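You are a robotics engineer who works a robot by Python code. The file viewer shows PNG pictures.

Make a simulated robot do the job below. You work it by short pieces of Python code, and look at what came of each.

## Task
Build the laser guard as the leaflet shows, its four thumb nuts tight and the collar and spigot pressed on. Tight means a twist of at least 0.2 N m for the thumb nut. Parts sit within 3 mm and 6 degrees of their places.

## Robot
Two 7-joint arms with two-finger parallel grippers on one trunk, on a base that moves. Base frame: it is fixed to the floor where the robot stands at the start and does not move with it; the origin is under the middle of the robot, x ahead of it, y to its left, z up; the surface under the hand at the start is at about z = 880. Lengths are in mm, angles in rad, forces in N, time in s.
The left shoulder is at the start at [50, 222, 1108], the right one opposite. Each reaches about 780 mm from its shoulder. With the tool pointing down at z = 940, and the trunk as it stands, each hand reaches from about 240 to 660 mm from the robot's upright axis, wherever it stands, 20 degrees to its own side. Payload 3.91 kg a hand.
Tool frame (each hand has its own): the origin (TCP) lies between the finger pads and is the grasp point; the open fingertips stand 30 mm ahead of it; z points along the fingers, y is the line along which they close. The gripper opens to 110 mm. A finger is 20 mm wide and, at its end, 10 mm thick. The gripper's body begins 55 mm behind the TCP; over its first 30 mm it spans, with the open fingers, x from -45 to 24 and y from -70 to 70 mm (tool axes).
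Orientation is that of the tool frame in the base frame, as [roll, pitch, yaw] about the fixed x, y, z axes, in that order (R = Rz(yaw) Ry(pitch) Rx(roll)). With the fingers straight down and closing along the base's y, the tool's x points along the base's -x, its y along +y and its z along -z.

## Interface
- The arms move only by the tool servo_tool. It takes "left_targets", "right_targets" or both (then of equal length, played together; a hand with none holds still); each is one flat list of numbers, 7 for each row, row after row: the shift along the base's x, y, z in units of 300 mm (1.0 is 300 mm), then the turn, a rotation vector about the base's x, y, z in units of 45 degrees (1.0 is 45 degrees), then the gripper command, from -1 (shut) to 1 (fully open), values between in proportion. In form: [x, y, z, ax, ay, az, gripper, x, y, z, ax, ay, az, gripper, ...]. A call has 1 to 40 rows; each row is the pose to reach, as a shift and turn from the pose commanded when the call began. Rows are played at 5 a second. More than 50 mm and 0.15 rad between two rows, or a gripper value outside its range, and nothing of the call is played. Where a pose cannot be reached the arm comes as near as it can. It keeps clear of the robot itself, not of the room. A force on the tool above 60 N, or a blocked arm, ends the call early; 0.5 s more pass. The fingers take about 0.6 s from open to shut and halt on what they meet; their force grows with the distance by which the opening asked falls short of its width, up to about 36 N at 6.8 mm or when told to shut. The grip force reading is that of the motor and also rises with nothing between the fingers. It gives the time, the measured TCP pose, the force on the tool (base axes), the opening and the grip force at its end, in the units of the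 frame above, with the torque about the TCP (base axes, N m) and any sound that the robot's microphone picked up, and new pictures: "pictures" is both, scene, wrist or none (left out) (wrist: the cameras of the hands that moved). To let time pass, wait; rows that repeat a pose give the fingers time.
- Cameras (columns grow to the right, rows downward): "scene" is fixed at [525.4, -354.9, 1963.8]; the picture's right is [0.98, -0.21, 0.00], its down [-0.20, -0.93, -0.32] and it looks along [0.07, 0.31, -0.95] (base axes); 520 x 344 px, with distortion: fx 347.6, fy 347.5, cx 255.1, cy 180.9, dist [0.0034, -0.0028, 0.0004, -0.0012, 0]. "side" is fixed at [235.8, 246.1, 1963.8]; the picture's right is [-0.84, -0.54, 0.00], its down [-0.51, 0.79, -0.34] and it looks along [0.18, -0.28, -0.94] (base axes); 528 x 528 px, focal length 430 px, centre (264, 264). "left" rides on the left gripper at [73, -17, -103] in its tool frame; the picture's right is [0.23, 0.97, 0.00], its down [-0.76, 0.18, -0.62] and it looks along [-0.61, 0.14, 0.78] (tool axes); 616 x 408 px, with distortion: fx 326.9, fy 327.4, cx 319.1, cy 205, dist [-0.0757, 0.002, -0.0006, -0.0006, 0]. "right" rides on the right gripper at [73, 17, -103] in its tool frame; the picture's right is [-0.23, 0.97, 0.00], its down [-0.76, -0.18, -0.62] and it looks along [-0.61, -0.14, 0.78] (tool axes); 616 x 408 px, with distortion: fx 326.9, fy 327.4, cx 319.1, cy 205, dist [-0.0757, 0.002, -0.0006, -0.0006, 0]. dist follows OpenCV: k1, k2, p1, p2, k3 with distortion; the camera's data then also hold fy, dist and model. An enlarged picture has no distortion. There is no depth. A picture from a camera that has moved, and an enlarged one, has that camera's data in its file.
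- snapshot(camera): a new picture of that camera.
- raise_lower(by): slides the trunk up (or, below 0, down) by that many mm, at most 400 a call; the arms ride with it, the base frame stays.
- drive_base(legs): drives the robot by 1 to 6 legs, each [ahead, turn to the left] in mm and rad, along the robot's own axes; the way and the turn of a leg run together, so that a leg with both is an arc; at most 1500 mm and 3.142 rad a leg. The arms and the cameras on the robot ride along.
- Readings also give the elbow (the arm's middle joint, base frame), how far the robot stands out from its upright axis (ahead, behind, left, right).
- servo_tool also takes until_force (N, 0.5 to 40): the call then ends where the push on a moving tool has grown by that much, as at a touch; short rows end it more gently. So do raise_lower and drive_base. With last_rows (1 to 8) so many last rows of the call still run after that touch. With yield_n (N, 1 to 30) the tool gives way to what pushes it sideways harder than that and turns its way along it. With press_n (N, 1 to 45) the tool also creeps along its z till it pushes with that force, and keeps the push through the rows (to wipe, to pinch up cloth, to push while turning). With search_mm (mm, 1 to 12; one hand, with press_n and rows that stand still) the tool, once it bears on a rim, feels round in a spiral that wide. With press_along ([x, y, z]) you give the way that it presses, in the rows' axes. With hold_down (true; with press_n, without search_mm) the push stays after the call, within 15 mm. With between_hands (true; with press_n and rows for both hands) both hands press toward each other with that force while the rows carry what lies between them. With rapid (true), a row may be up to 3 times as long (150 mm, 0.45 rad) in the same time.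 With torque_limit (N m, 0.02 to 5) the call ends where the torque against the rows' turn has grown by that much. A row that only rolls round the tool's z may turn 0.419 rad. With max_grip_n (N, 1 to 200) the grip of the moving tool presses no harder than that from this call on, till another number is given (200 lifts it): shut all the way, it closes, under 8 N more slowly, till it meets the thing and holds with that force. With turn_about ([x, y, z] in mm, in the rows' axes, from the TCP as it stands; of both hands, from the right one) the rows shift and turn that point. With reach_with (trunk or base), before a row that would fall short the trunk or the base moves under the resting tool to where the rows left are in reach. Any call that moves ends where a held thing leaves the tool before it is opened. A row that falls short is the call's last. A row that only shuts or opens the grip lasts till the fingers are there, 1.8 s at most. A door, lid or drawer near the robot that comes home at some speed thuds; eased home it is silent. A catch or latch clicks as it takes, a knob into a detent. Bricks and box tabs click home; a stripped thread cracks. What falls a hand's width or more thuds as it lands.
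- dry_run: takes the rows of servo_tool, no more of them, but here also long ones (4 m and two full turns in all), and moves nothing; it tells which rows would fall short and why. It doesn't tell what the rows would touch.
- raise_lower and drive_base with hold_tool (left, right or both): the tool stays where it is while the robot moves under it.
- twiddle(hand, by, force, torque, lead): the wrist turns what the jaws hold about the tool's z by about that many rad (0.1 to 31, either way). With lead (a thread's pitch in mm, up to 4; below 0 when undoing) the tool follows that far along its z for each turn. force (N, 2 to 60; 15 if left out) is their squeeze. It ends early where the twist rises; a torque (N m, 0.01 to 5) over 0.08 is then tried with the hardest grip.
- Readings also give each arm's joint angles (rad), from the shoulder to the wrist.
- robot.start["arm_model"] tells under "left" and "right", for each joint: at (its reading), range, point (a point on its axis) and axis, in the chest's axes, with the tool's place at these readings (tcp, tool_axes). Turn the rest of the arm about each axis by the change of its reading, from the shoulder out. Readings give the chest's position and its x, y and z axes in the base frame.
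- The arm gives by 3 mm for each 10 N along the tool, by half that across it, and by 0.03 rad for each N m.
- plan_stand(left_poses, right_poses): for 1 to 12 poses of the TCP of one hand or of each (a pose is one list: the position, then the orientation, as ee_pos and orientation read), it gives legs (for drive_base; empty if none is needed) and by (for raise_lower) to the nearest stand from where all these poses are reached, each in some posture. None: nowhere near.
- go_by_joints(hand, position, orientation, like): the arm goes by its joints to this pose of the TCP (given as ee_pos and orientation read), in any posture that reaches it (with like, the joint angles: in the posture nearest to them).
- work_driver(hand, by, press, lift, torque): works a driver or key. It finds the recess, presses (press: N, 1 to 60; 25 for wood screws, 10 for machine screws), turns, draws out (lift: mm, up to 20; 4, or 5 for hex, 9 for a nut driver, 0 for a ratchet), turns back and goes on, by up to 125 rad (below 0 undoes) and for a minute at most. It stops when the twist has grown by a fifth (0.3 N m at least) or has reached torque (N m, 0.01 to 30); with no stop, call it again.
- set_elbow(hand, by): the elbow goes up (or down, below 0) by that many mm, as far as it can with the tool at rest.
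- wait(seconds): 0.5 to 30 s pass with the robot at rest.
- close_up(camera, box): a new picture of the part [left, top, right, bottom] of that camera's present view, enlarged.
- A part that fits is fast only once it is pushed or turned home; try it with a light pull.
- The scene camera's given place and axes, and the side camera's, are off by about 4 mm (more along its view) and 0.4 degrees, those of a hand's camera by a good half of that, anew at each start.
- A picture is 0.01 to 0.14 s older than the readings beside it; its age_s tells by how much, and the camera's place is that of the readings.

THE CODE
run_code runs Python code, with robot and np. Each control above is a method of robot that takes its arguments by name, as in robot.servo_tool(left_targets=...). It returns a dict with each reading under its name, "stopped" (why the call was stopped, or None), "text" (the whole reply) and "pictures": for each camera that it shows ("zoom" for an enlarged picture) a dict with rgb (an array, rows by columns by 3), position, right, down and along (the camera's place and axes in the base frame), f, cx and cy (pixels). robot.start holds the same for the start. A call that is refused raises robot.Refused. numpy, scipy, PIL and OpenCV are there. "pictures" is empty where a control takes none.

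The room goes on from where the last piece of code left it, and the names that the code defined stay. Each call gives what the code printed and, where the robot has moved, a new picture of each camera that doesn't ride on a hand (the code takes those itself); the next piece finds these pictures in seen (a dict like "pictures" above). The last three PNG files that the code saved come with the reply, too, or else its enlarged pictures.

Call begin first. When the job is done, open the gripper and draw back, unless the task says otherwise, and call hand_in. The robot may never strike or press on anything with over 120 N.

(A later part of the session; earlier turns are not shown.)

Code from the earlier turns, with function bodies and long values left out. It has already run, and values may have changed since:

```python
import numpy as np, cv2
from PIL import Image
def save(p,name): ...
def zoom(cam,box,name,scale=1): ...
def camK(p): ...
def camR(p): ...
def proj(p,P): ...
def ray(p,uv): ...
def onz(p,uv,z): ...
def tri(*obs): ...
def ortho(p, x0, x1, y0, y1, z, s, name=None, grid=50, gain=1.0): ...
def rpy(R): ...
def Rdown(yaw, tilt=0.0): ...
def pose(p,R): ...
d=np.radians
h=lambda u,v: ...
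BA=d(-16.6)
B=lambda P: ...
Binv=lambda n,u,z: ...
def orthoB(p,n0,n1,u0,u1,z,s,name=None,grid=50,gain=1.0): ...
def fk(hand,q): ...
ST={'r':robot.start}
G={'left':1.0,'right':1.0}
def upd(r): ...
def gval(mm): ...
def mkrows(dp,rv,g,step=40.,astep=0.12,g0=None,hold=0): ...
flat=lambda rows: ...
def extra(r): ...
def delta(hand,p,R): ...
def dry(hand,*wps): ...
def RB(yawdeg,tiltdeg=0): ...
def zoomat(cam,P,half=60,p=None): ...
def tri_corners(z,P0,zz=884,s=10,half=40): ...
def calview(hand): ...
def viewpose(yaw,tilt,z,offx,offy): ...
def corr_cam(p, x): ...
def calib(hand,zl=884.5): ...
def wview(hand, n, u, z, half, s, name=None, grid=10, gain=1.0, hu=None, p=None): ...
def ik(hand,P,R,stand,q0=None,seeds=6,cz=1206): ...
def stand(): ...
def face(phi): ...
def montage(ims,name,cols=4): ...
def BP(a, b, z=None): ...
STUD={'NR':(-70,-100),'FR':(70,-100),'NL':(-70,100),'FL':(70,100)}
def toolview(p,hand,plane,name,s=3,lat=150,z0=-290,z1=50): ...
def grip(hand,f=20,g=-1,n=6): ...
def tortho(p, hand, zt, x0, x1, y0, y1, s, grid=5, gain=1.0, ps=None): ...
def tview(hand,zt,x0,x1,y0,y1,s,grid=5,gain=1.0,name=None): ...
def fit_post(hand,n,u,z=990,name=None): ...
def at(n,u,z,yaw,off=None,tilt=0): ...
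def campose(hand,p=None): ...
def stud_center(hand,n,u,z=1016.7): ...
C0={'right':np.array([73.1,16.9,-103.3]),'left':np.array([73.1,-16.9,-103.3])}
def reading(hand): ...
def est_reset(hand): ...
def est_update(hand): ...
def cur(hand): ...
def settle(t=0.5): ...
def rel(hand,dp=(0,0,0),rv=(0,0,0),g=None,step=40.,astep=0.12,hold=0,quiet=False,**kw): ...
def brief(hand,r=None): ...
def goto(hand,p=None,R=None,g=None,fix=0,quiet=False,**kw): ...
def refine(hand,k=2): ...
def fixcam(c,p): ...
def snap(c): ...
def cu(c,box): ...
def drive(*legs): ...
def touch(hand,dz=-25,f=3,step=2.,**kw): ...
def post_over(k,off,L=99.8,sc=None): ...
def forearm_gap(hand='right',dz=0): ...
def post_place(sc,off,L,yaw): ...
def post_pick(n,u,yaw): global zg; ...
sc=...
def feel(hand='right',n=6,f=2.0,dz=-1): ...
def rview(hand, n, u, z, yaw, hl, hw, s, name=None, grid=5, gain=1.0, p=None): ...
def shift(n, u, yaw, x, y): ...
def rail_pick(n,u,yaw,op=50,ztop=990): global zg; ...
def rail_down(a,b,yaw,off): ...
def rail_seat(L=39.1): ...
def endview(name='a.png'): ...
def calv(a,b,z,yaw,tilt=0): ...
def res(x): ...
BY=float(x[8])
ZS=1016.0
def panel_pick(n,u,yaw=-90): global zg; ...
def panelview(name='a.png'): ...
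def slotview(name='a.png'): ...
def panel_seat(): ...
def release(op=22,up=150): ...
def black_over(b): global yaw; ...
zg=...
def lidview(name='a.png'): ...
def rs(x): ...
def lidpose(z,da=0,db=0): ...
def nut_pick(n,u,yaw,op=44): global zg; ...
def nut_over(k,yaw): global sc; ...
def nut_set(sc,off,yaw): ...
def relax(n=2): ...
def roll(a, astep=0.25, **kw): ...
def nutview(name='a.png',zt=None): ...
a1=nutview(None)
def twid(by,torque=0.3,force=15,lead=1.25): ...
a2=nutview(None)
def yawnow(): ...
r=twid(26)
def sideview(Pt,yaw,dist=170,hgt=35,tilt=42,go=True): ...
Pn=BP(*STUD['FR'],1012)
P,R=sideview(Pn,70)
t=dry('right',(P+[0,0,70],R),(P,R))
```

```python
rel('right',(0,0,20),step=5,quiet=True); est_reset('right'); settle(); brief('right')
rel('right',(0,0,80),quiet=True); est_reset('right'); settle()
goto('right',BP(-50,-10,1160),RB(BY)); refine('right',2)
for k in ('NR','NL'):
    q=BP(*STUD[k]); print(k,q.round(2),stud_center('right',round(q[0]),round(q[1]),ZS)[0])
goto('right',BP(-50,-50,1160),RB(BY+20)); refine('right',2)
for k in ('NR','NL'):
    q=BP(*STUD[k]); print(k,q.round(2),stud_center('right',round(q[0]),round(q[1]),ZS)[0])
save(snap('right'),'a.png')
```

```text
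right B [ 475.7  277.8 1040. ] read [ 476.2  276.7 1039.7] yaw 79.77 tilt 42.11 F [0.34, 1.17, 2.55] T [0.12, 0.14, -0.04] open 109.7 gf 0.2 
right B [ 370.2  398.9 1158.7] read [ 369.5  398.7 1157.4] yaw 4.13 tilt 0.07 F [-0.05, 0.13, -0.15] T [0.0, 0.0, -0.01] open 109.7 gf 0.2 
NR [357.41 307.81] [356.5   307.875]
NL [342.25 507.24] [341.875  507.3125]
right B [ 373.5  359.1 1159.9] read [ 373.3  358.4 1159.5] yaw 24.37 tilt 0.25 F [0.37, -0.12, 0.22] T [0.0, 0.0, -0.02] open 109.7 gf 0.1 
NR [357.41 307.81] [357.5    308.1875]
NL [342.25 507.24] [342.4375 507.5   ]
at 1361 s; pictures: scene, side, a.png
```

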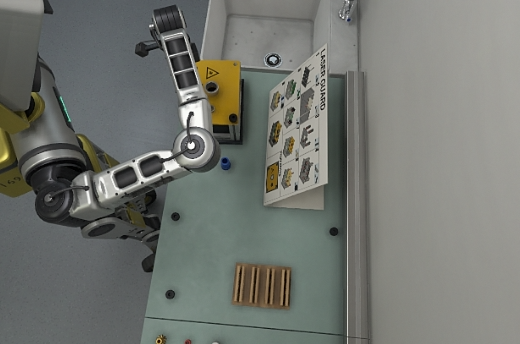

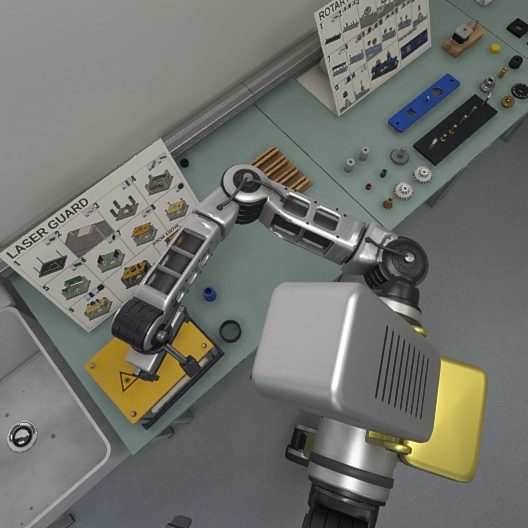

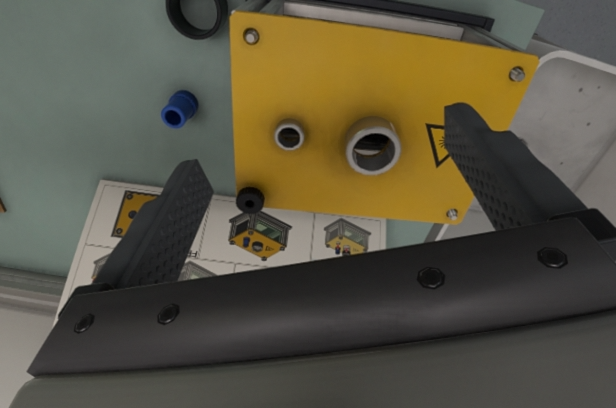

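```python
def check_tight(k,target=0.3,yaw=-30,nmax=25,step=0.02,go=True):
    q=BP(*STUD[k])
    if go:
        goto('right',Binv(q[0],q[1],1085),RB(yaw),g=gval(42),fix=1,quiet=True); refine('right',1)
        r=goto('right',Binv(q[0],q[1],1042),RB(yaw),step=4,until_force=3,fix=1,quiet=True)
        if r['bad']: return
    grip('right',200); log=[]
    y0=yawnow()
    for i in range(nmax):
        R=cur('right')[1]; rel('right',(0,0,0),R[:,2]*step,quiet=True,hold=1)
        T=np.mean([upd(robot.wait(seconds=0.5))['right_ft_torque'][2] for j in range(3)])
        log.append((round(((y0-yawnow()+180)%360)-180,1),round(T,2)))
        if abs(T)>=target: break
    print(k,log); brief('right')
    rel('right',g=gval(42),hold=4,quiet=True); settle()
check_tight('FR')
rel('right',(0,0,70),quiet=True); settle()
```

```text
right B [ 497.   318.4 1042. ] read [ 498.2  318.1 1041.5] yaw -30.07 tilt 0.21 F [-1.27, -2.55, 0.42] T [0.04, -0.1, 0.02] open 24.5 gf 35.8 
FR [(np.float64(0.9), np.float64(0.08)), (np.float64(1.8), np.float64(0.1)), (np.float64(3.2), np.float64(0.12)), (np.float64(4.4), np.float64(0.11)), (np.float64(5.6), np.float64(0.11)), (np.float64(6.9), np.float64(0.09)), (np.float64(7.6), np.float64(0.13)), (np.float64(8.8), np.float64(0.12)), (np.float64(9.9), np.float64(0.13)), (np.float64(11.1), np.float64(0.1)), (np.float64(12.4), np.float64(0.16)), (np.float64(13.6), np.float64(0.14)), (np.float64(14.7), np.float64(0.14)), (np.float64(15.8), np.float64(0.15)), (np.float64(16.7), np.float64(0.15)), (np.float64(18.1), np.float64(0.15)), (np.float64(19.4), np.float64(0.16)), (np.float64(20.3), np.float64(0.13)), (np.float64(21.6), np.float64(0.14)), (np.float64(22.9), np.float64(0.1)), (np.float64(23.6), np.float64(0.11)), (np.float64(25.0), np.float64(0.12)), (np.float64(26.0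), np.float64(0.16)), (np.float64(27.5), np.float64(0.13)), (np.float64(28.5), np.float64(0.12))]
right B [ 497.   318.4 1042. ] read [ 497.5  317.9 1042.1] yaw -58.61 tilt 0.24 F [-3.25, 0.12, 0.12] T [0.02, -0.05, 0.09] open 24.6 gf 35.8
at 1428 s; pictures: scene, side
```

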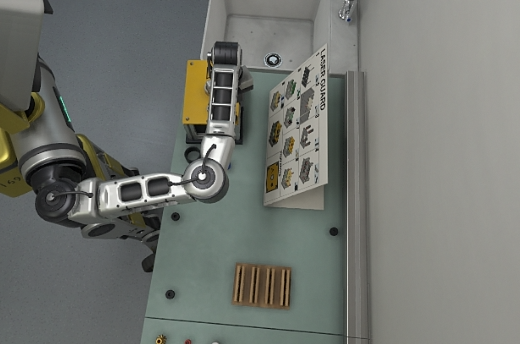

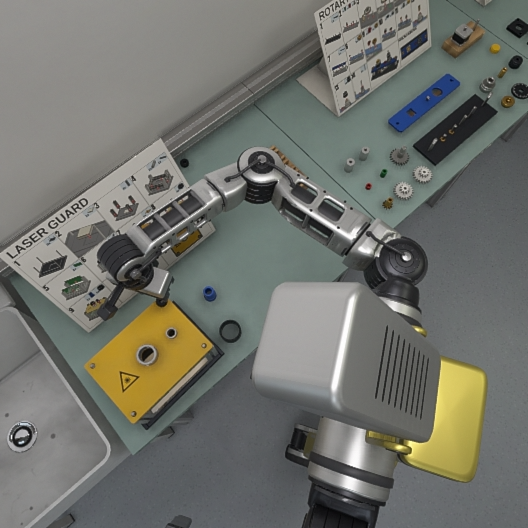

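```python
q=BP(*STUD['FR']); yaw=-30
goto('right',Binv(q[0],q[1]-0.3,1085),RB(yaw),g=gval(42),fix=1,quiet=True); refine('right',1)
r=goto('right',Binv(q[0],q[1]-0.3,1042),RB(yaw),step=4,until_force=3,fix=1,quiet=True)
grip('right',200); relax()
ims=[tview('right',21,-16,20,-16,16,12,0,gain=2.2)[1]]
def turnlog(step,n,target=0.3,pics=True):
    log=[]; y0=yawnow()
    for i in range(n):
        R=cur('right')[1]; r=rel('right',(0,0,0),R[:,2]*step,quiet=True); T0=r['right_ft_torque'][2]
        T=np.mean([upd(robot.wait(seconds=0.5))['right_ft_torque'][2] for j in range(2)])
        log.append((round(float(((y0-yawnow()+180)%360)-180),1),T0,round(float(T),2),ST['r']['right_mean force'][2]))
        if pics: ims.append(tview('right',21,-16,20,-16,16,12,0,gain=2.2)[1])
        if abs(T)>=target: break
    print(log)
turnlog(0.09,7)
montage(ims,'a.png',4)
```

```text
right B [ 497.   318.1 1042. ] read [ 498.2  319.2 1042.9] yaw -30.02 tilt 0.16 F [1.41, 0.34, 1.56] T [-0.07, 0.14, 0.0] open 24.5 gf 35.9 
right B [ 497.5  318.4 1042. ] read [ 498.3  319.3 1042.9] yaw -29.90 tilt 0.16 F [1.68, -0.18, 1.41] T [-0.1, 0.04, 0.12] open 24.5 gf 35.9 
[(5.0, 0.34, 0.17, 0.92), (10.1, 0.4, 0.12, -0.04), (15.2, 0.38, 0.15, -0.09), (20.6, 0.3, 0.17, -0.13), (25.6, 0.3, 0.15, -0.23), (30.7, 0.15, 0.12, -0.23), (35.7, 0.23, 0.18, 0.01)]
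at 1453 s; pictures: scene, side, a.png
```

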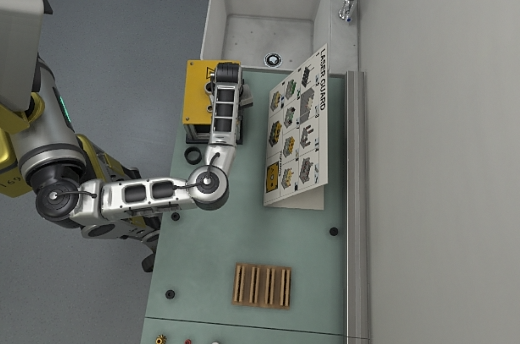

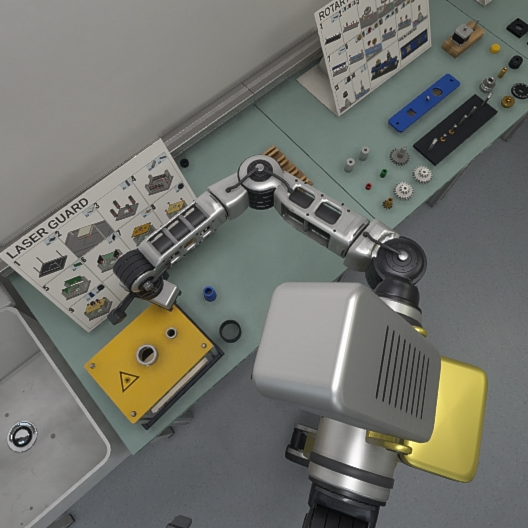

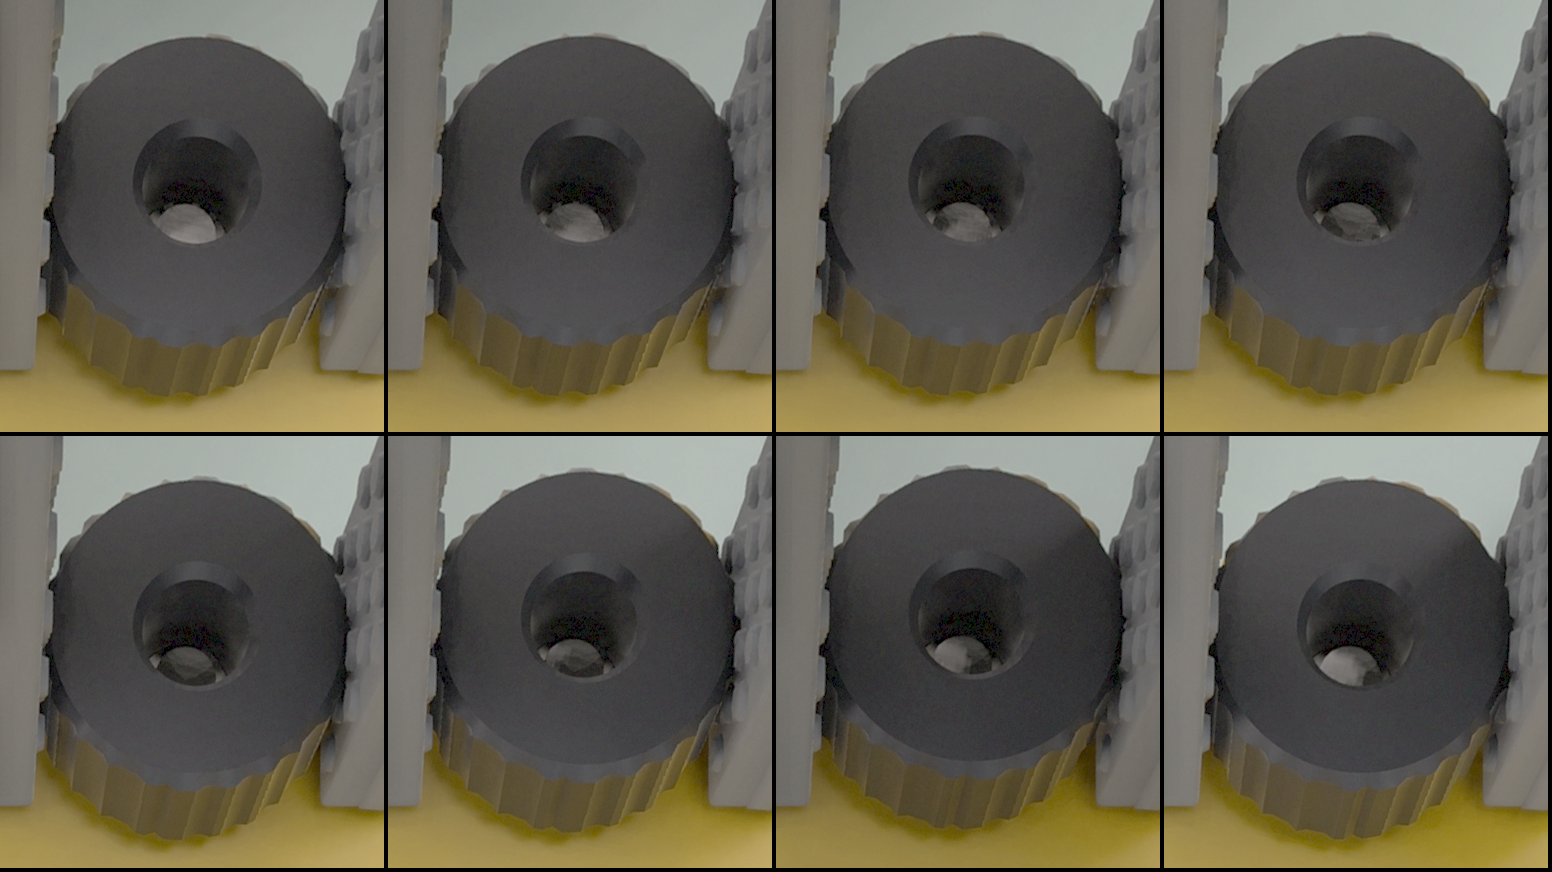

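```python
ims=[tview('right',21,-16,20,-16,16,12,0,gain=2.2)[1]]
def probe(lim,a=0.2,astep=0.01):
    r=upd(robot.wait(seconds=2)); Tb=np.mean([upd(robot.wait(seconds=0.5))['right_ft_torque'][2] for j in range(3)]); y0=yawnow()
    R=cur('right')[1]; r=rel('right',(0,0,0),R[:,2]*a,astep=astep,quiet=True,torque_limit=lim); T0=r['right_ft_torque'][2]; settle()
    print('limit',lim,'before %.2f'%Tb,'turned %.1f'%(((y0-yawnow()+180)%360)-180),'T end',T0,'stopped' if r['bad'] else 'ran through')
    ims.append(tview('right',21,-16,20,-16,16,12,0,gain=2.2)[1])
    return r['bad']
for lim in (0.12,0.2,0.3):
    if not probe(lim): break
montage(ims,'a.png',4)
```

```text
>> stopped in row 3 (right hand): the torque grew by the amount asked; the commanded pose is now the measured one
limit 0.12 before 0.09 turned 0.6 T end -0.11 stopped
   >> stopped in row 4 (right hand): the torque grew by the amount asked; the commanded pose is now the measured one
limit 0.2 before -0.06 turned 0.4 T end -0.03 stopped
   >> stopped in row 11 (right hand): the torque grew by the amount asked; the commanded pose is now the measured one
limit 0.3 before -0.03 turned 5.0 T end 0.01 stopped
at 1471 s; pictures: scene, side, a.png
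```

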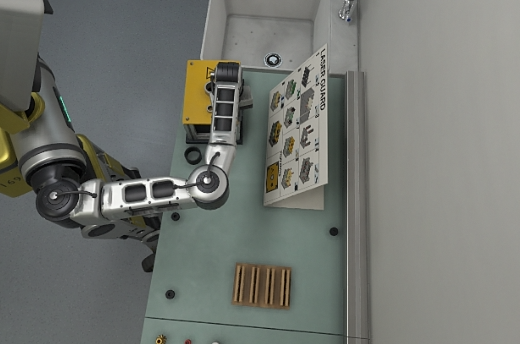

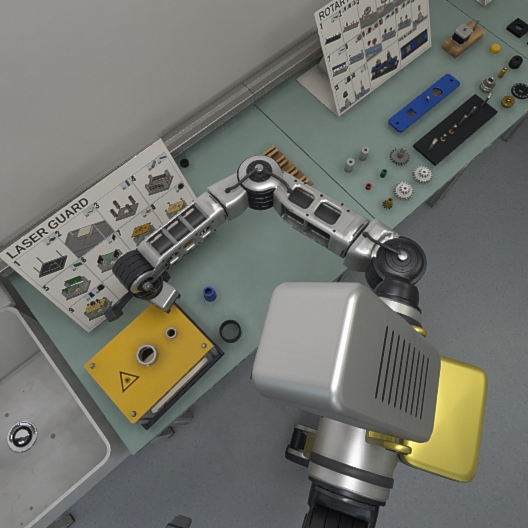

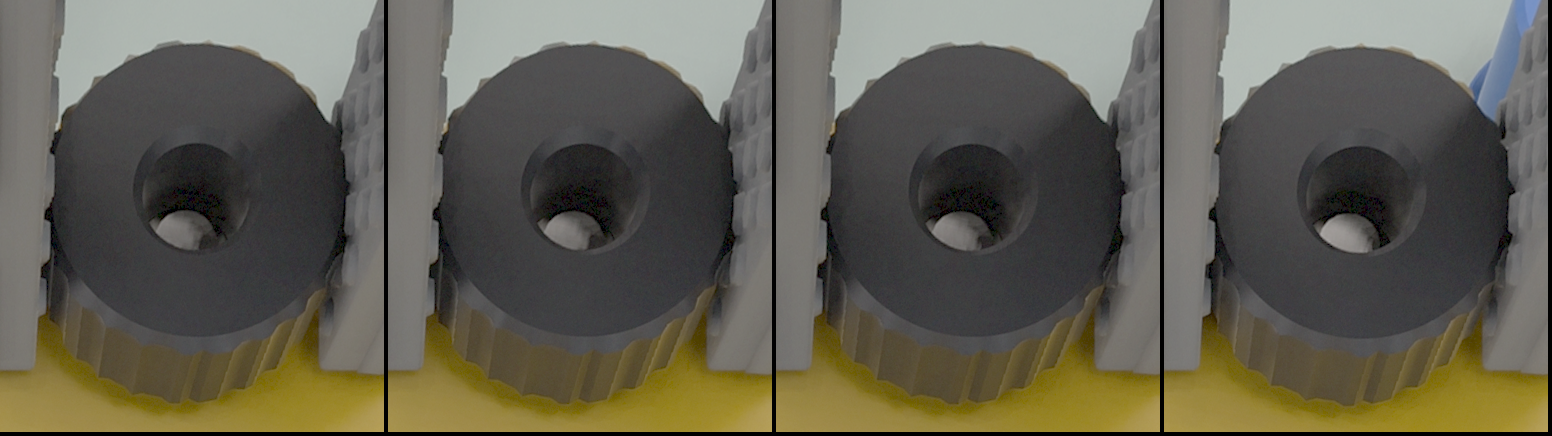

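```python
ims=[tview('right',21,-16,20,-16,16,12,0,gain=2.2)[1]]
for i in range(3):
    if probe(0.4,a=0.5,astep=0.015): break
montage(ims,'a.png',4); brief('right')
```

```text
limit 0.4 before -0.02 turned 27.8 T end 0.34 ran through
limit 0.4 before 0.10 turned 28.8 T end 0.2 ran through
limit 0.4 before 0.14 turned 28.4 T end 0.31 ran through
right B [ 496.5  317.5 1044.4] read [ 497.3  318.4 1046.3] yaw -157.15 tilt 0.41 F [-1.7, 3.36, -1.05] T [0.06, 0.1, 0.12] open 24.4 gf 36.3
at 1514 s; pictures: scene, side, a.png
```

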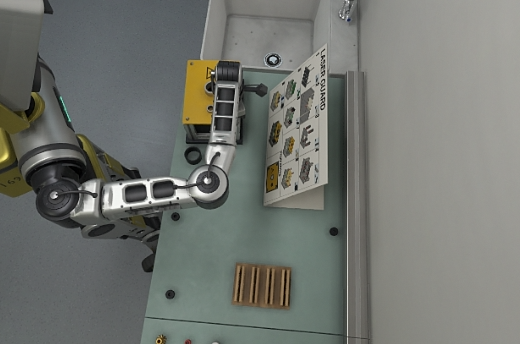

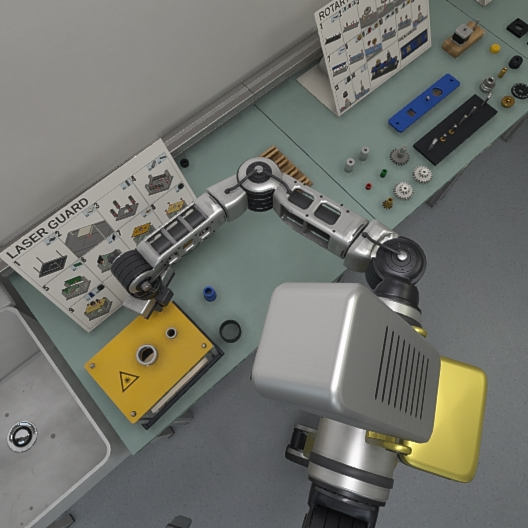

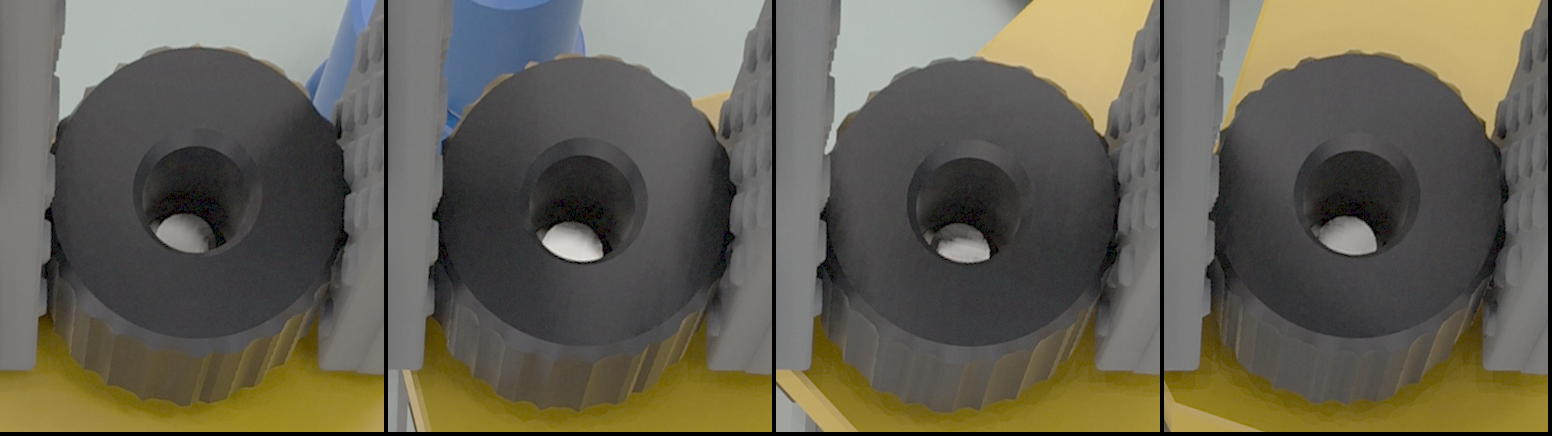

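```python
rel('right',g=gval(42),hold=4,quiet=True); settle()
roll(-2.2)
goto('right',Binv(497,318.2,1042),RB(-30),fix=2)
ims=[tview('right',21,-16,20,-16,16,12,0,gain=2.2)[1]]
for a in (0.06,0.06,0.13):
    grip('right',200); R=cur('right')[1]
    r=rel('right',(0,0,0),R[:,2]*a,astep=0.015,quiet=True); print(np.degrees(a),r['right_ft_torque'])
    rel('right',g=gval(42),hold=4,quiet=True); rel('right',(0,0,0),-R[:,2]*a,quiet=True); goto('right',None,RB(-30),fix=2)
    ims.append(tview('right',21,-16,20,-16,16,12,0,gain=2.2)[1])
montage([cv2.resize(i[250:420],None,fx=2.5,fy=1.5) for i in ims],'a.png',1)
```

```text
right B [ 496.7  317.1 1045. ] read [ 497.8  316.5 1045.5] yaw -31.68 tilt 0.32 F [-0.07, 0.03, -0.39] T [0.0, -0.01, -0.02] open 42.5 gf 0.0 
   j7 -0.984
right B [ 497.   318.2 1042. ] read [ 496.8  318.2 1042.4] yaw -30.13 tilt 0.43 F [-0.27, -0.01, 0.02] T [-0.03, -0.01, -0.02] open 42.5 gf 0.2 
right B [ 497.   318.2 1042. ] read [ 496.8  318.4 1042.4] yaw -30.13 tilt 0.19 F [0.24, 0.75, -0.04] T [-0.03, 0.0, 0.05] open 24.6 gf 35.9 
3.437746770784939 [-0.01, 0.03, 0.33]
right B [ 496.9  318.1 1041.9] read [ 497.7  317.6 1041.6] yaw -30.02 tilt 0.30 F [-0.17, -0.11, -0.19] T [0.03, 0.01, 0.0] open 41.8 gf 0.1 
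right B [ 496.9  318.1 1041.9] read [ 497.6  317.4 1041.6] yaw -30.02 tilt 0.35 F [-0.82, -0.27, -0.33] T [-0.06, -0.02, 0.0] open 24.4 gf 35.6 
3.437746770784939 [-0.03, 0.06, 0.38]
right B [ 496.8  318.2 1041.9] read [ 496.4  318.7 1042. ] yaw -29.84 tilt 0.18 F [0.11, 0.23, -0.14] T [0.03, -0.03, 0.03] open 41.6 gf 0.0 
right B [ 496.8  318.2 1041.9] read [ 496.4  318.8 1042.1] yaw -29.67 tilt 0.18 F [0.35, 0.12, 0.15] T [-0.03, 0.02, 0.0] open 24.5 gf 35.9 
7.448451336700702 [0.02, -0.02, 0.31]
right B [ 496.7  318.4 1041.8] read [ 497.1  317.9 1042.1] yaw -30.36 tilt 0.52 F [0.14, -0.48, 0.1] T [-0.02, -0.01, 0.02] open 41.8 gf 0.1
at 1550 s; pictures: scene, side, a.png
```

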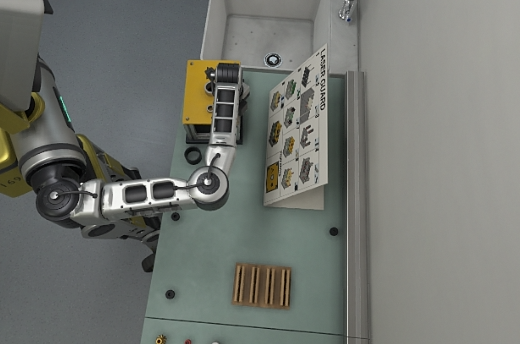

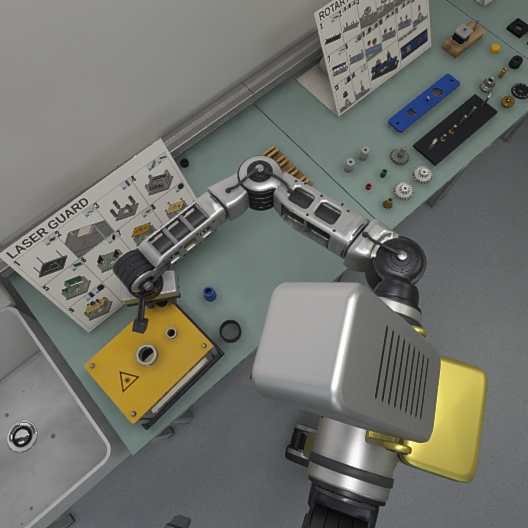

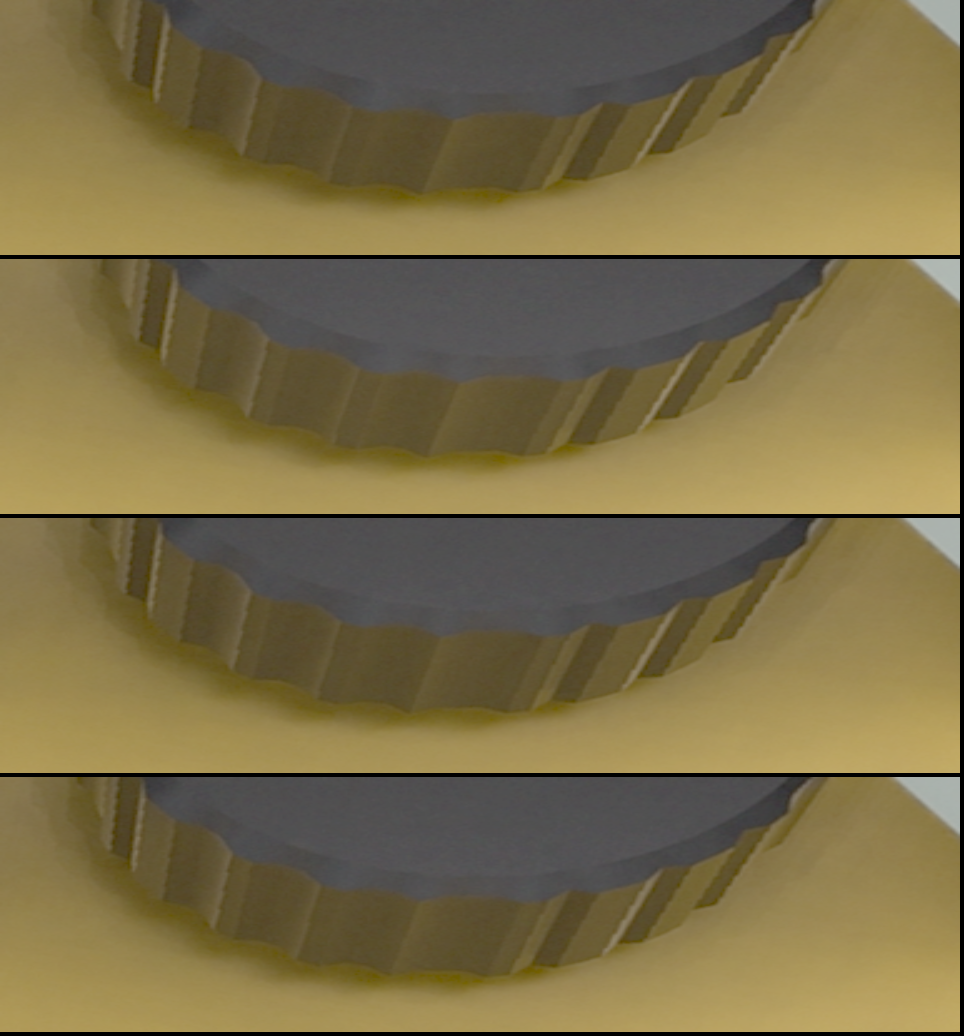

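```python
rel('right',(0,0,90),quiet=True); settle()
goto('right',Binv(430,200,1140),RB(0),quiet=True)
face(10)
t=dry('right',(Binv(335,30,1040),RB(0)),(Binv(335,30,912),RB(0)),(Binv(335,30,1060),RB(0)),(BP(-70,-100,1100),RB(50)),(BP(-70,-100,1040),RB(50))); print(t)
def nut_center(n,u,name='a.png'):
    zz,im=wview('right',n,u,893,20,12,None,grid=0,gain=2.0)
    g=cv2.GaussianBlur(im.astype(np.float32),(0,0),1.5)
    gx=cv2.Sobel(g,cv2.CV_32F,1,0); gy=cv2.Sobel(g,cv2.CV_32F,0,1); mag=np.minimum(np.sqrt((gx**2+gy**2).sum(2)),30)
    Y,X=np.mgrid[-160:161,-160:161]; Dd=np.hypot(X,Y)
    k=np.exp(-(Dd-5.2*12)**2/6); k/=k.sum(); ki=((Dd>6*12)&(Dd<11*12)).astype(float); k=k-ki/ki.sum()
    dark=cv2.filter2D((g.mean(2)<np.median(g[:20].mean(2))*0.75).astype(np.float32),-1,(ki/ki.sum()).astype(np.float32))
    sc_=cv2.filter2D(mag,-1,k.astype(np.float32))*(dark>0.9*dark.max()); y,x=np.unravel_index(sc_.argmax(),sc_.shape)
    o=im.copy(); cv2.circle(o,(int(x),int(y)),int(5.2*12),(255,0,0),1); cv2.circle(o,(int(x),int(y)),int(12.5*12),(255,0,0),1)
    Image.fromarray(o).save(name)
    return n+20-y/12,u+20-x/12
if t.startswith('every'):
    goto('right',Binv(335,30,1040),RB(0),quiet=True); goto('right',Binv(335,30,990),RB(0)); refine('right',1)
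    nc=nut_center(337,30); print(nc)
```

```text
stand [ 34.  124.2  10. ] stop: None
every row is in reach
right B [335.3  29.7 990.5] read [336.2  29.  990.8] yaw 0.06 tilt 0.16 F [-0.11, 0.11, -0.13] T [0.01, 0.02, -0.02] open 41.8 gf 0.0 
(np.float64(339.5833333333333), np.float64(28.75))
at 1562 s; pictures: scene, side, a.png
```

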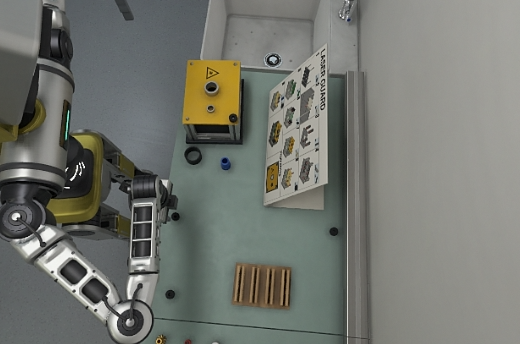

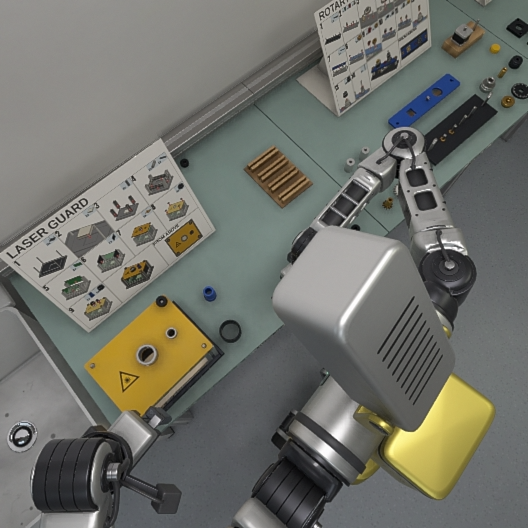

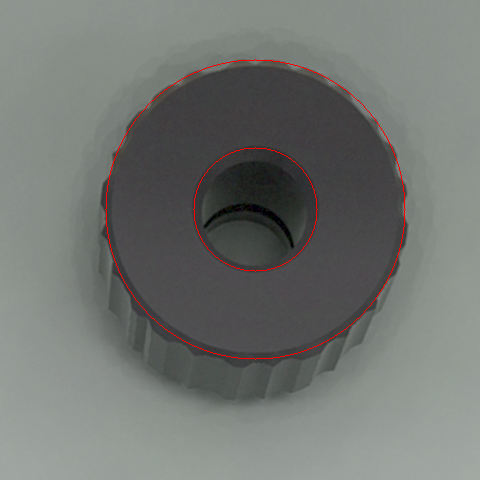

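```python
def wound(k):
    q=BP(*STUD[k]); goto('right',Binv(q[0],q[1],1110),RB(yawnow()),quiet=True)
    return yawnow()+np.degrees(ST['r']['right_joint angles'][6]+2.45)
if nut_pick(nc[0],nc[1],0):
    goto('right',Binv(400,100,1110),RB(0),quiet=True)
    yw=wound('NR'); print(yw); nut_over('NR',yw); print(ST['r']['right_joint angles'])
```

```text
right B [339.6  28.7 912.9] read [340.   28.3 913.1] yaw 0.06 tilt 0.27 F [-0.11, 0.42, -0.03] T [0.01, 0.02, -0.02] open 43.9 gf 0.0 
right B [339.6  28.7 912.9] read [340.4  28.4 913.1] yaw 0.24 tilt 0.35 F [-0.07, -0.01, -0.06] T [0.03, -0.01, -0.03] open 25.2 gf 17.2 
63.03292063570133
right B [ 357.4  307.8 1085. ] read [ 357.7  306.7 1085.3] yaw 62.87 tilt 0.23 F [-0.17, -0.03, -0.34] T [0.01, 0.0, -0.03] open 25.2 gf 17.6 
stud [357.41 307.81] [357.1875 308.25  ]
[1.588, -0.127, -1.482, 1.496, -1.564, 1.662, -2.44]
at 1591 s; pictures: scene, side, a.png
```

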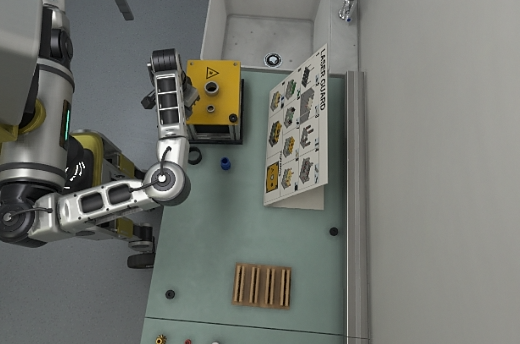

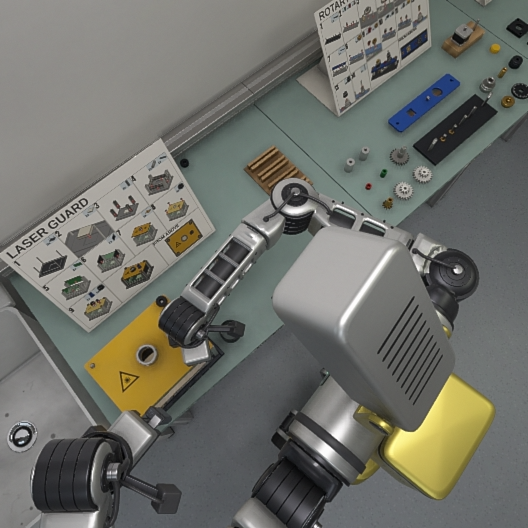

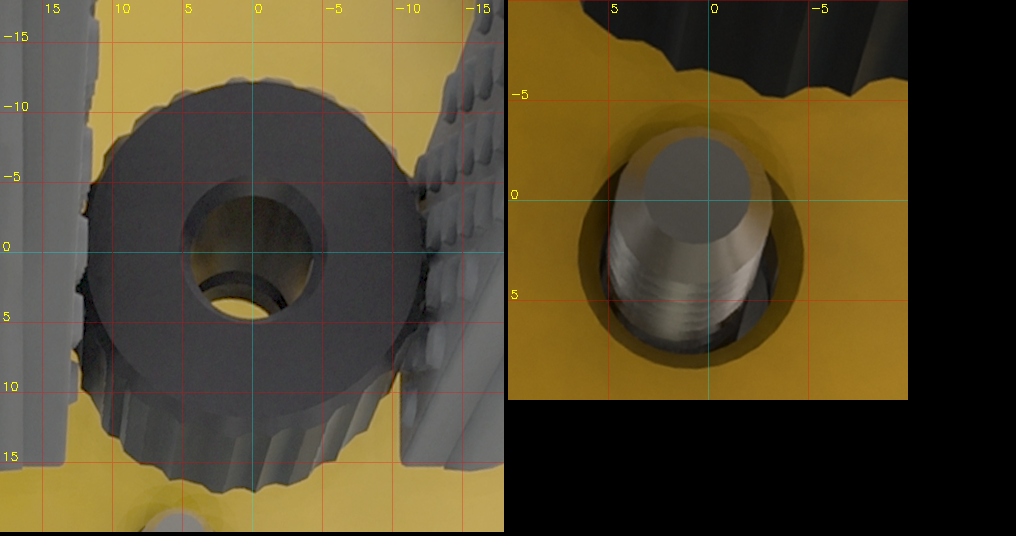

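```python
def nut_start(sc,off,yw):
    nut_set(sc,off,yw); relax(1)
    for i in range(2):
        r=roll(2.55,astep=0.2,press_n=3,torque_limit=0.22)
        if 'stopped' in r['text']: return False
    tot=0
    for i in range(4):
        rel('right',(0,0,0.9),quiet=True,hold=1); settle(1.0); tot+=0.9
        if ST['r']['right_mean force'][2]<-2.2: break
    brief('right'); ok=ST['r']['right_mean force'][2]<-2.2
    rel('right',(0,0,-1.0 if ok else -tot),quiet=True,hold=1); settle()
    return ok
def nut_run(sc):
    rel('right',g=gval(38),hold=3,quiet=True,max_grip_n=200); settle()
    for z,by in ((1046.3,11),(1044.0,20),(1042.5,10)):
        j7=ST['r']['right_joint angles'][6]; R=cur('right')[1]
        rel('right',(0,0,0),R[:,2]*(-0.9-j7),astep=0.25,quiet=True); settle()
        goto('right',Binv(sc[0],sc[1],z),RB(yawnow()),fix=2,quiet=True)
        r=twid(by,torque=0.3)
        if 'stopped:' in r['text']: break
    return r
ok=nut_start(sc,(-0.3,-0.1),yw); print(ok)
if ok:
    r=nut_run(sc); nutview()
```

```text
right B [ 357.   308.  1051.9] read [ 356.9  306.9 1051.9] yaw 63.33 tilt 0.27 F [-0.35, -0.16, 0.06] T [0.01, 0.03, 0.03] open 25.2 gf 16.8 
   >> stopped in row 7 (right hand): the force on the tool changed by as much as was asked; the commanded pose now lies on the row's line, as far along as the tool got
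right B [ 357.3  307.5 1049.4] read [ 358.1  307.1 1049.6] yaw 63.33 tilt 0.11 F [0.12, 0.28, -3.68] T [-0.03, 0.0, 0.02] open 25.2 gf 17.1 
right B [ 357.3  307.5 1044.4] read [ 357.2  307.4 1049.4] yaw 63.33 tilt 0.21 F [0.21, -0.49, 4.52] T [0.01, 0.0, 0.03] open 25.2 gf 17.7 
nut bottom 1011.5546402321801 1016.5123485079342
right B [ 357.3  307.5 1044.4] read [ 357.2  307.4 1049.4] yaw 63.33 tilt 0.21 F [0.21, -0.49, 4.52] T [0.01, 0.0, 0.03] open 25.2 gf 17.7 
right B [ 357.7  308.4 1048.3] read [ 358.8  308.  1048.3] yaw -83.13 tilt 0.47 F [0.3, 0.17, 2.81] T [-0.01, 0.02, 0.03] open 25.2 gf 16.7 
   j7 0.108
right B [ 356.6  308.5 1046.6] read [ 357.6  309.1 1047.4] yaw 131.11 tilt 0.70 F [0.56, 0.06, 3.1] T [0.04, -0.09, 0.03] open 25.2 gf 17.4 
   j7 2.649
right B [ 356.6  308.5 1048.4] read [ 357.7  309.2 1047.4] yaw 131.17 tilt 0.82 F [-0.6, -0.02, -3.02] T [0.01, -0.04, 0.0] open 25.2 gf 17.1 
True
   >> fingers rolled: 10.996 | strokes: 5
right B [ 357.1  308.1 1051.1] read [ 356.6  308.3 1051.7] yaw -116.47 tilt 0.61 F [-0.17, 0.21, 0.06] T [0.05, 0.0, 0.01] open 38.8 gf 0.1 
   j7 0.693 clock 1661.1
   >> fingers rolled: 9.826 | strokes: 6 | stopped: the grip shut on nothing
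right B [ 358.1  308.3 1056.1] read [ 357.7  307.6 1056.2] yaw -48.87 tilt 0.30 F [0.28, -0.07, 0.5] T [-0.01, -0.01, 0.02] open 0.0 gf 27.9 
   j7 -0.494 clock 1732.8
at 1733 s; pictures: scene, side, a.png
```

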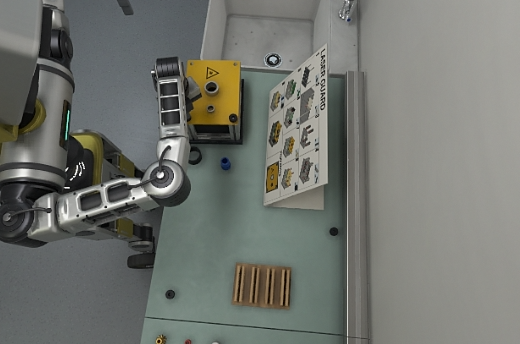

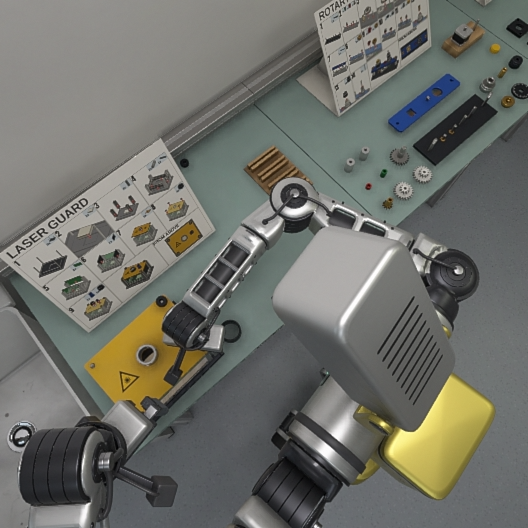

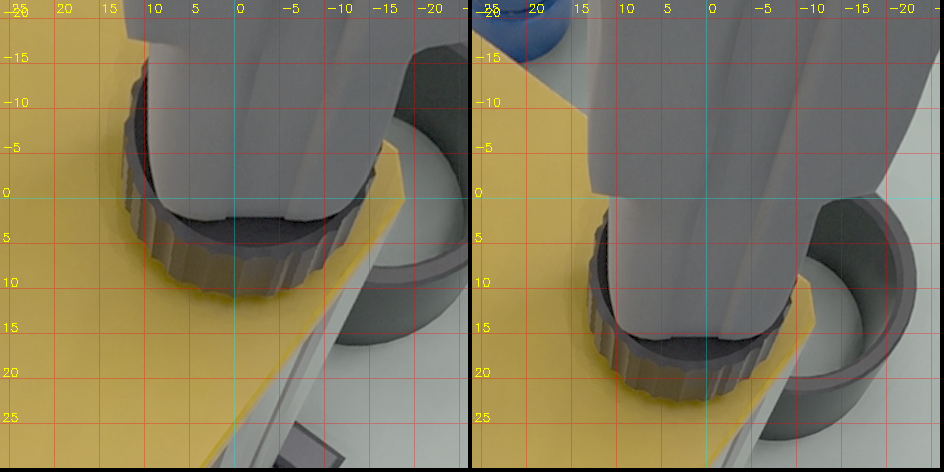

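```python
rel('right',(0,0,25),quiet=True); rel('right',g=gval(42),hold=4,quiet=True); settle()
print(ST['r']['text'])
```

```text
clock: 1735.8
left_ee_pos: [374.4, 374.1, 1344.4]
left_orientation: [-3.129, 0.017, 3.041]
left_ft_force: [0.5, -0.6, -1.4]
left_mean force: [0.28, -0.14, 0.2]
left_ft_torque: [0.01, 0.02, 0.02]
left_opening: 110.2
left_gripper_force: 0.0
left_joint angles: [2.955, 1.082, -2.135, 1.906, -0.771, 2.012, -2.29]
left_elbow: [214.1, 574.4, 1391.3]
right_ee_pos: [429.8, 192.6, 1080.2]
right_orientation: [-3.14, 0.005, 1.999]
right_ft_force: [-0.9, -0.4, -0.3]
right_mean force: [0.08, 0.15, -0.19]
right_ft_torque: [-0.01, -0.02, -0.03]
right_opening: 41.8
right_gripper_force: 0.1
right_joint angles: [1.651, -0.126, -1.559, 1.494, -1.489, 1.585, -0.492]
right_elbow: [391.8, -89.4, 1269.0]
trunk travel left (down, up): [-485.0, -2.0]
robot x, y, heading: [68.1, 109.3, -0.116]
stands out: [408.0, 293.0, 548.0, 293.0]
chest position: [71.2, 110.7, 1242.5]
chest axes: [[0.9934, -0.1143, 0.0], [0.1143, 0.9934, 0.0], [0.0, 0.0, 1.0]]
stops so far: 1
at 1736 s; pictures: scene, side
```

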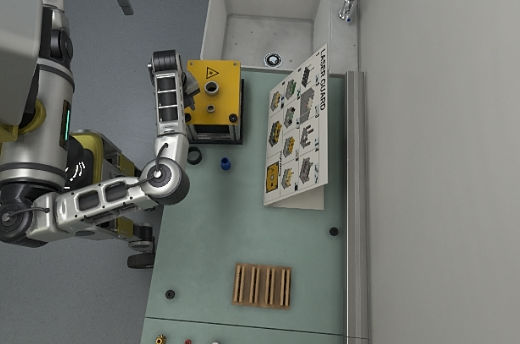

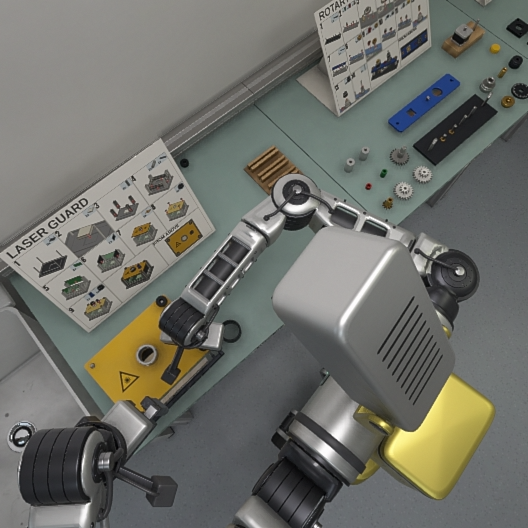

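```python
rel('right',(0,0,70),quiet=True)
r=upd(robot.raise_lower(by=-45)); extra(r); est_reset('right'); est_reset('left'); settle(); print(ST['r']['trunk travel left (down, up)'],ST['r']['chest position'])
print(dry('left',(Binv(260,560,1200),RB(30))))
goto('left',Binv(260,560,1200),RB(30)); print(ST['r']['left_joint angles'])
sc=np.array([357.3,308.0])
goto('right',Binv(sc[0],sc[1],1080),RB(-30),fix=1,quiet=True); refine('right',1)
goto('right',Binv(sc[0],sc[1],1042.3),RB(-30),step=4,until_force=3,fix=1)
r=twid(10); print(ST['r']['trunk travel left (down, up)'])
nutview()
```

```text
[-440.0, 43.0] [70.6, 109.2, 1198.5]
left hand would fall short: row 1 (row 1: joint 1, 6 at its end (1 is at the shoulder); short by 80.0 mm and 0.192 rad; another posture of the arm reaches the last pose; with reach_with the robot looks for a place from which the rows are in reach)
   >> left hand out of reach, approached as far as the arm can: row 2 (row 2: joint 1, 6 at its end (1 is at the shoulder); short by 23.0 mm and 0.052 rad)
left B [ 255.3  497.1 1264.6] read [ 255.7  498.1 1265.4] yaw 17.15 tilt 1.33 F [-0.14, 0.11, 0.16] T [0.0, -0.01, -0.04] open 110.2 gf 0.1 
[2.937, 1.206, -2.183, 1.96, -0.894, 2.018, -2.246]
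right B [ 357.3  308.  1042.3] read [ 357.7  307.1 1042.6] yaw -29.96 tilt 0.18 F [-0.07, 0.13, -0.23] T [-0.04, -0.01, 0.01] open 41.8 gf 0.0 
   >> fingers rolled: 5.061 | strokes: 4 | stopped: the twist at the wrist rose to the torque asked for
right B [ 356.3  307.7 1042.4] read [ 356.3  307.6 1041.7] yaw -143.69 tilt 0.24 F [-0.25, 0.14, 0.48] T [0.02, 0.04, -0.02] open 39.3 gf 0.1 
   j7 1.157 clock 1776.2
[-439.0, 43.0]
at 1777 s; pictures: scene, side, a.png
```

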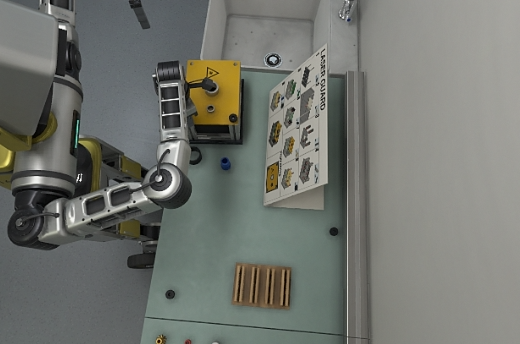

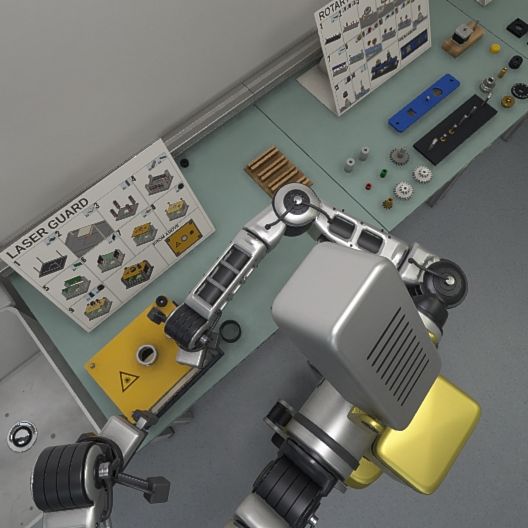

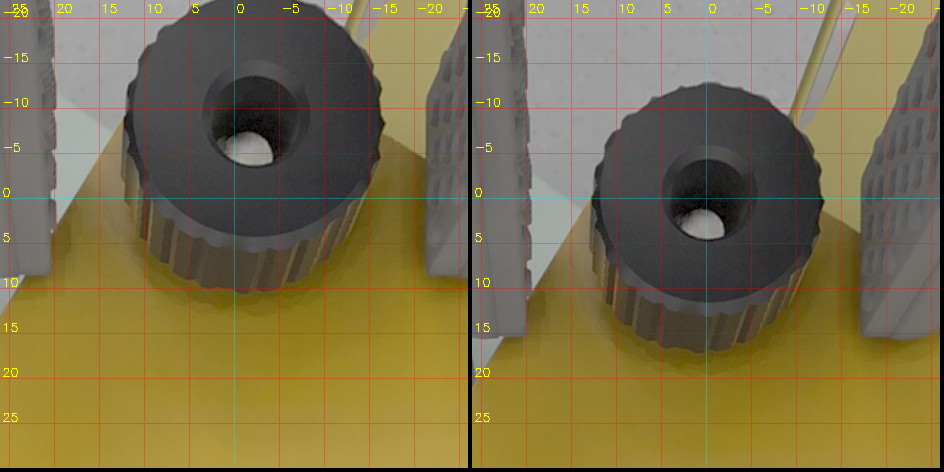

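```python
def finish(sc,name='a.png',yaw=None,turn=0.6):
    j7=ST['r']['right_joint angles'][6]; R=cur('right')[1]
    rel('right',(0,0,0),R[:,2]*(-0.9-j7),astep=0.25,quiet=True,g=gval(42)); settle(); yw=yawnow()
    goto('right',Binv(sc[0],sc[1],1042),RB(yw),fix=2,quiet=True)
    grip('right',200); R=cur('right')[1]; T=[]
    for i in range(int(turn/0.1)):
        r=rel('right',(0,0,0),R[:,2]*0.1,astep=0.02,quiet=True); T.append(r['right_ft_torque'][2])
    print('twist while finishing',T)
    rel('right',g=gval(42),hold=4,quiet=True); settle()
    goto('right',Binv(sc[0],sc[1],1042),RB(yw),fix=2,quiet=True)
    ims=[tview('right',21,-16,20,-16,16,12,0,gain=2.2)[1]]; T=[]
    for a in (0.06,0.06):
        rel('right',g=-1,hold=6,max_grip_n=200,quiet=True); R=cur('right')[1]
        r=rel('right',(0,0,0),R[:,2]*a,astep=0.015,quiet=True); T.append(r['right_ft_torque'][2])
        rel('right',g=gval(42),hold=4,quiet=True); rel('right',(0,0,0),-R[:,2]*a,quiet=True); goto('right',None,RB(yw),fix=2,quiet=True)
        ims.append(tview('right',21,-16,20,-16,16,12,0,gain=2.2)[1])
    print('twist in check',T); brief('right')
    A=np.vstack([cv2.resize(i[280:420],None,fx=2,fy=1) for i in ims])
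    montage([A,ims[-1]],name,2)
finish(sc)
```

```text
right B [ 357.3  308.  1042. ] read [ 359.5  306.7 1043. ] yaw -26.00 tilt 0.23 F [1.09, 0.9, 0.19] T [0.02, -0.03, 0.01] open 24.4 gf 36.1 
twist while finishing [0.33, 0.32, 0.36, 0.35, 0.34]
twist in check [0.22, 0.23]
right B [ 357.7  307.8 1041.8] read [ 358.8  307.8 1041.1] yaw -25.60 tilt 0.23 F [0.31, 0.49, -0.09] T [-0.04, 0.01, -0.01] open 42.4 gf 0.0
at 1813 s; pictures: scene, side, a.png
```

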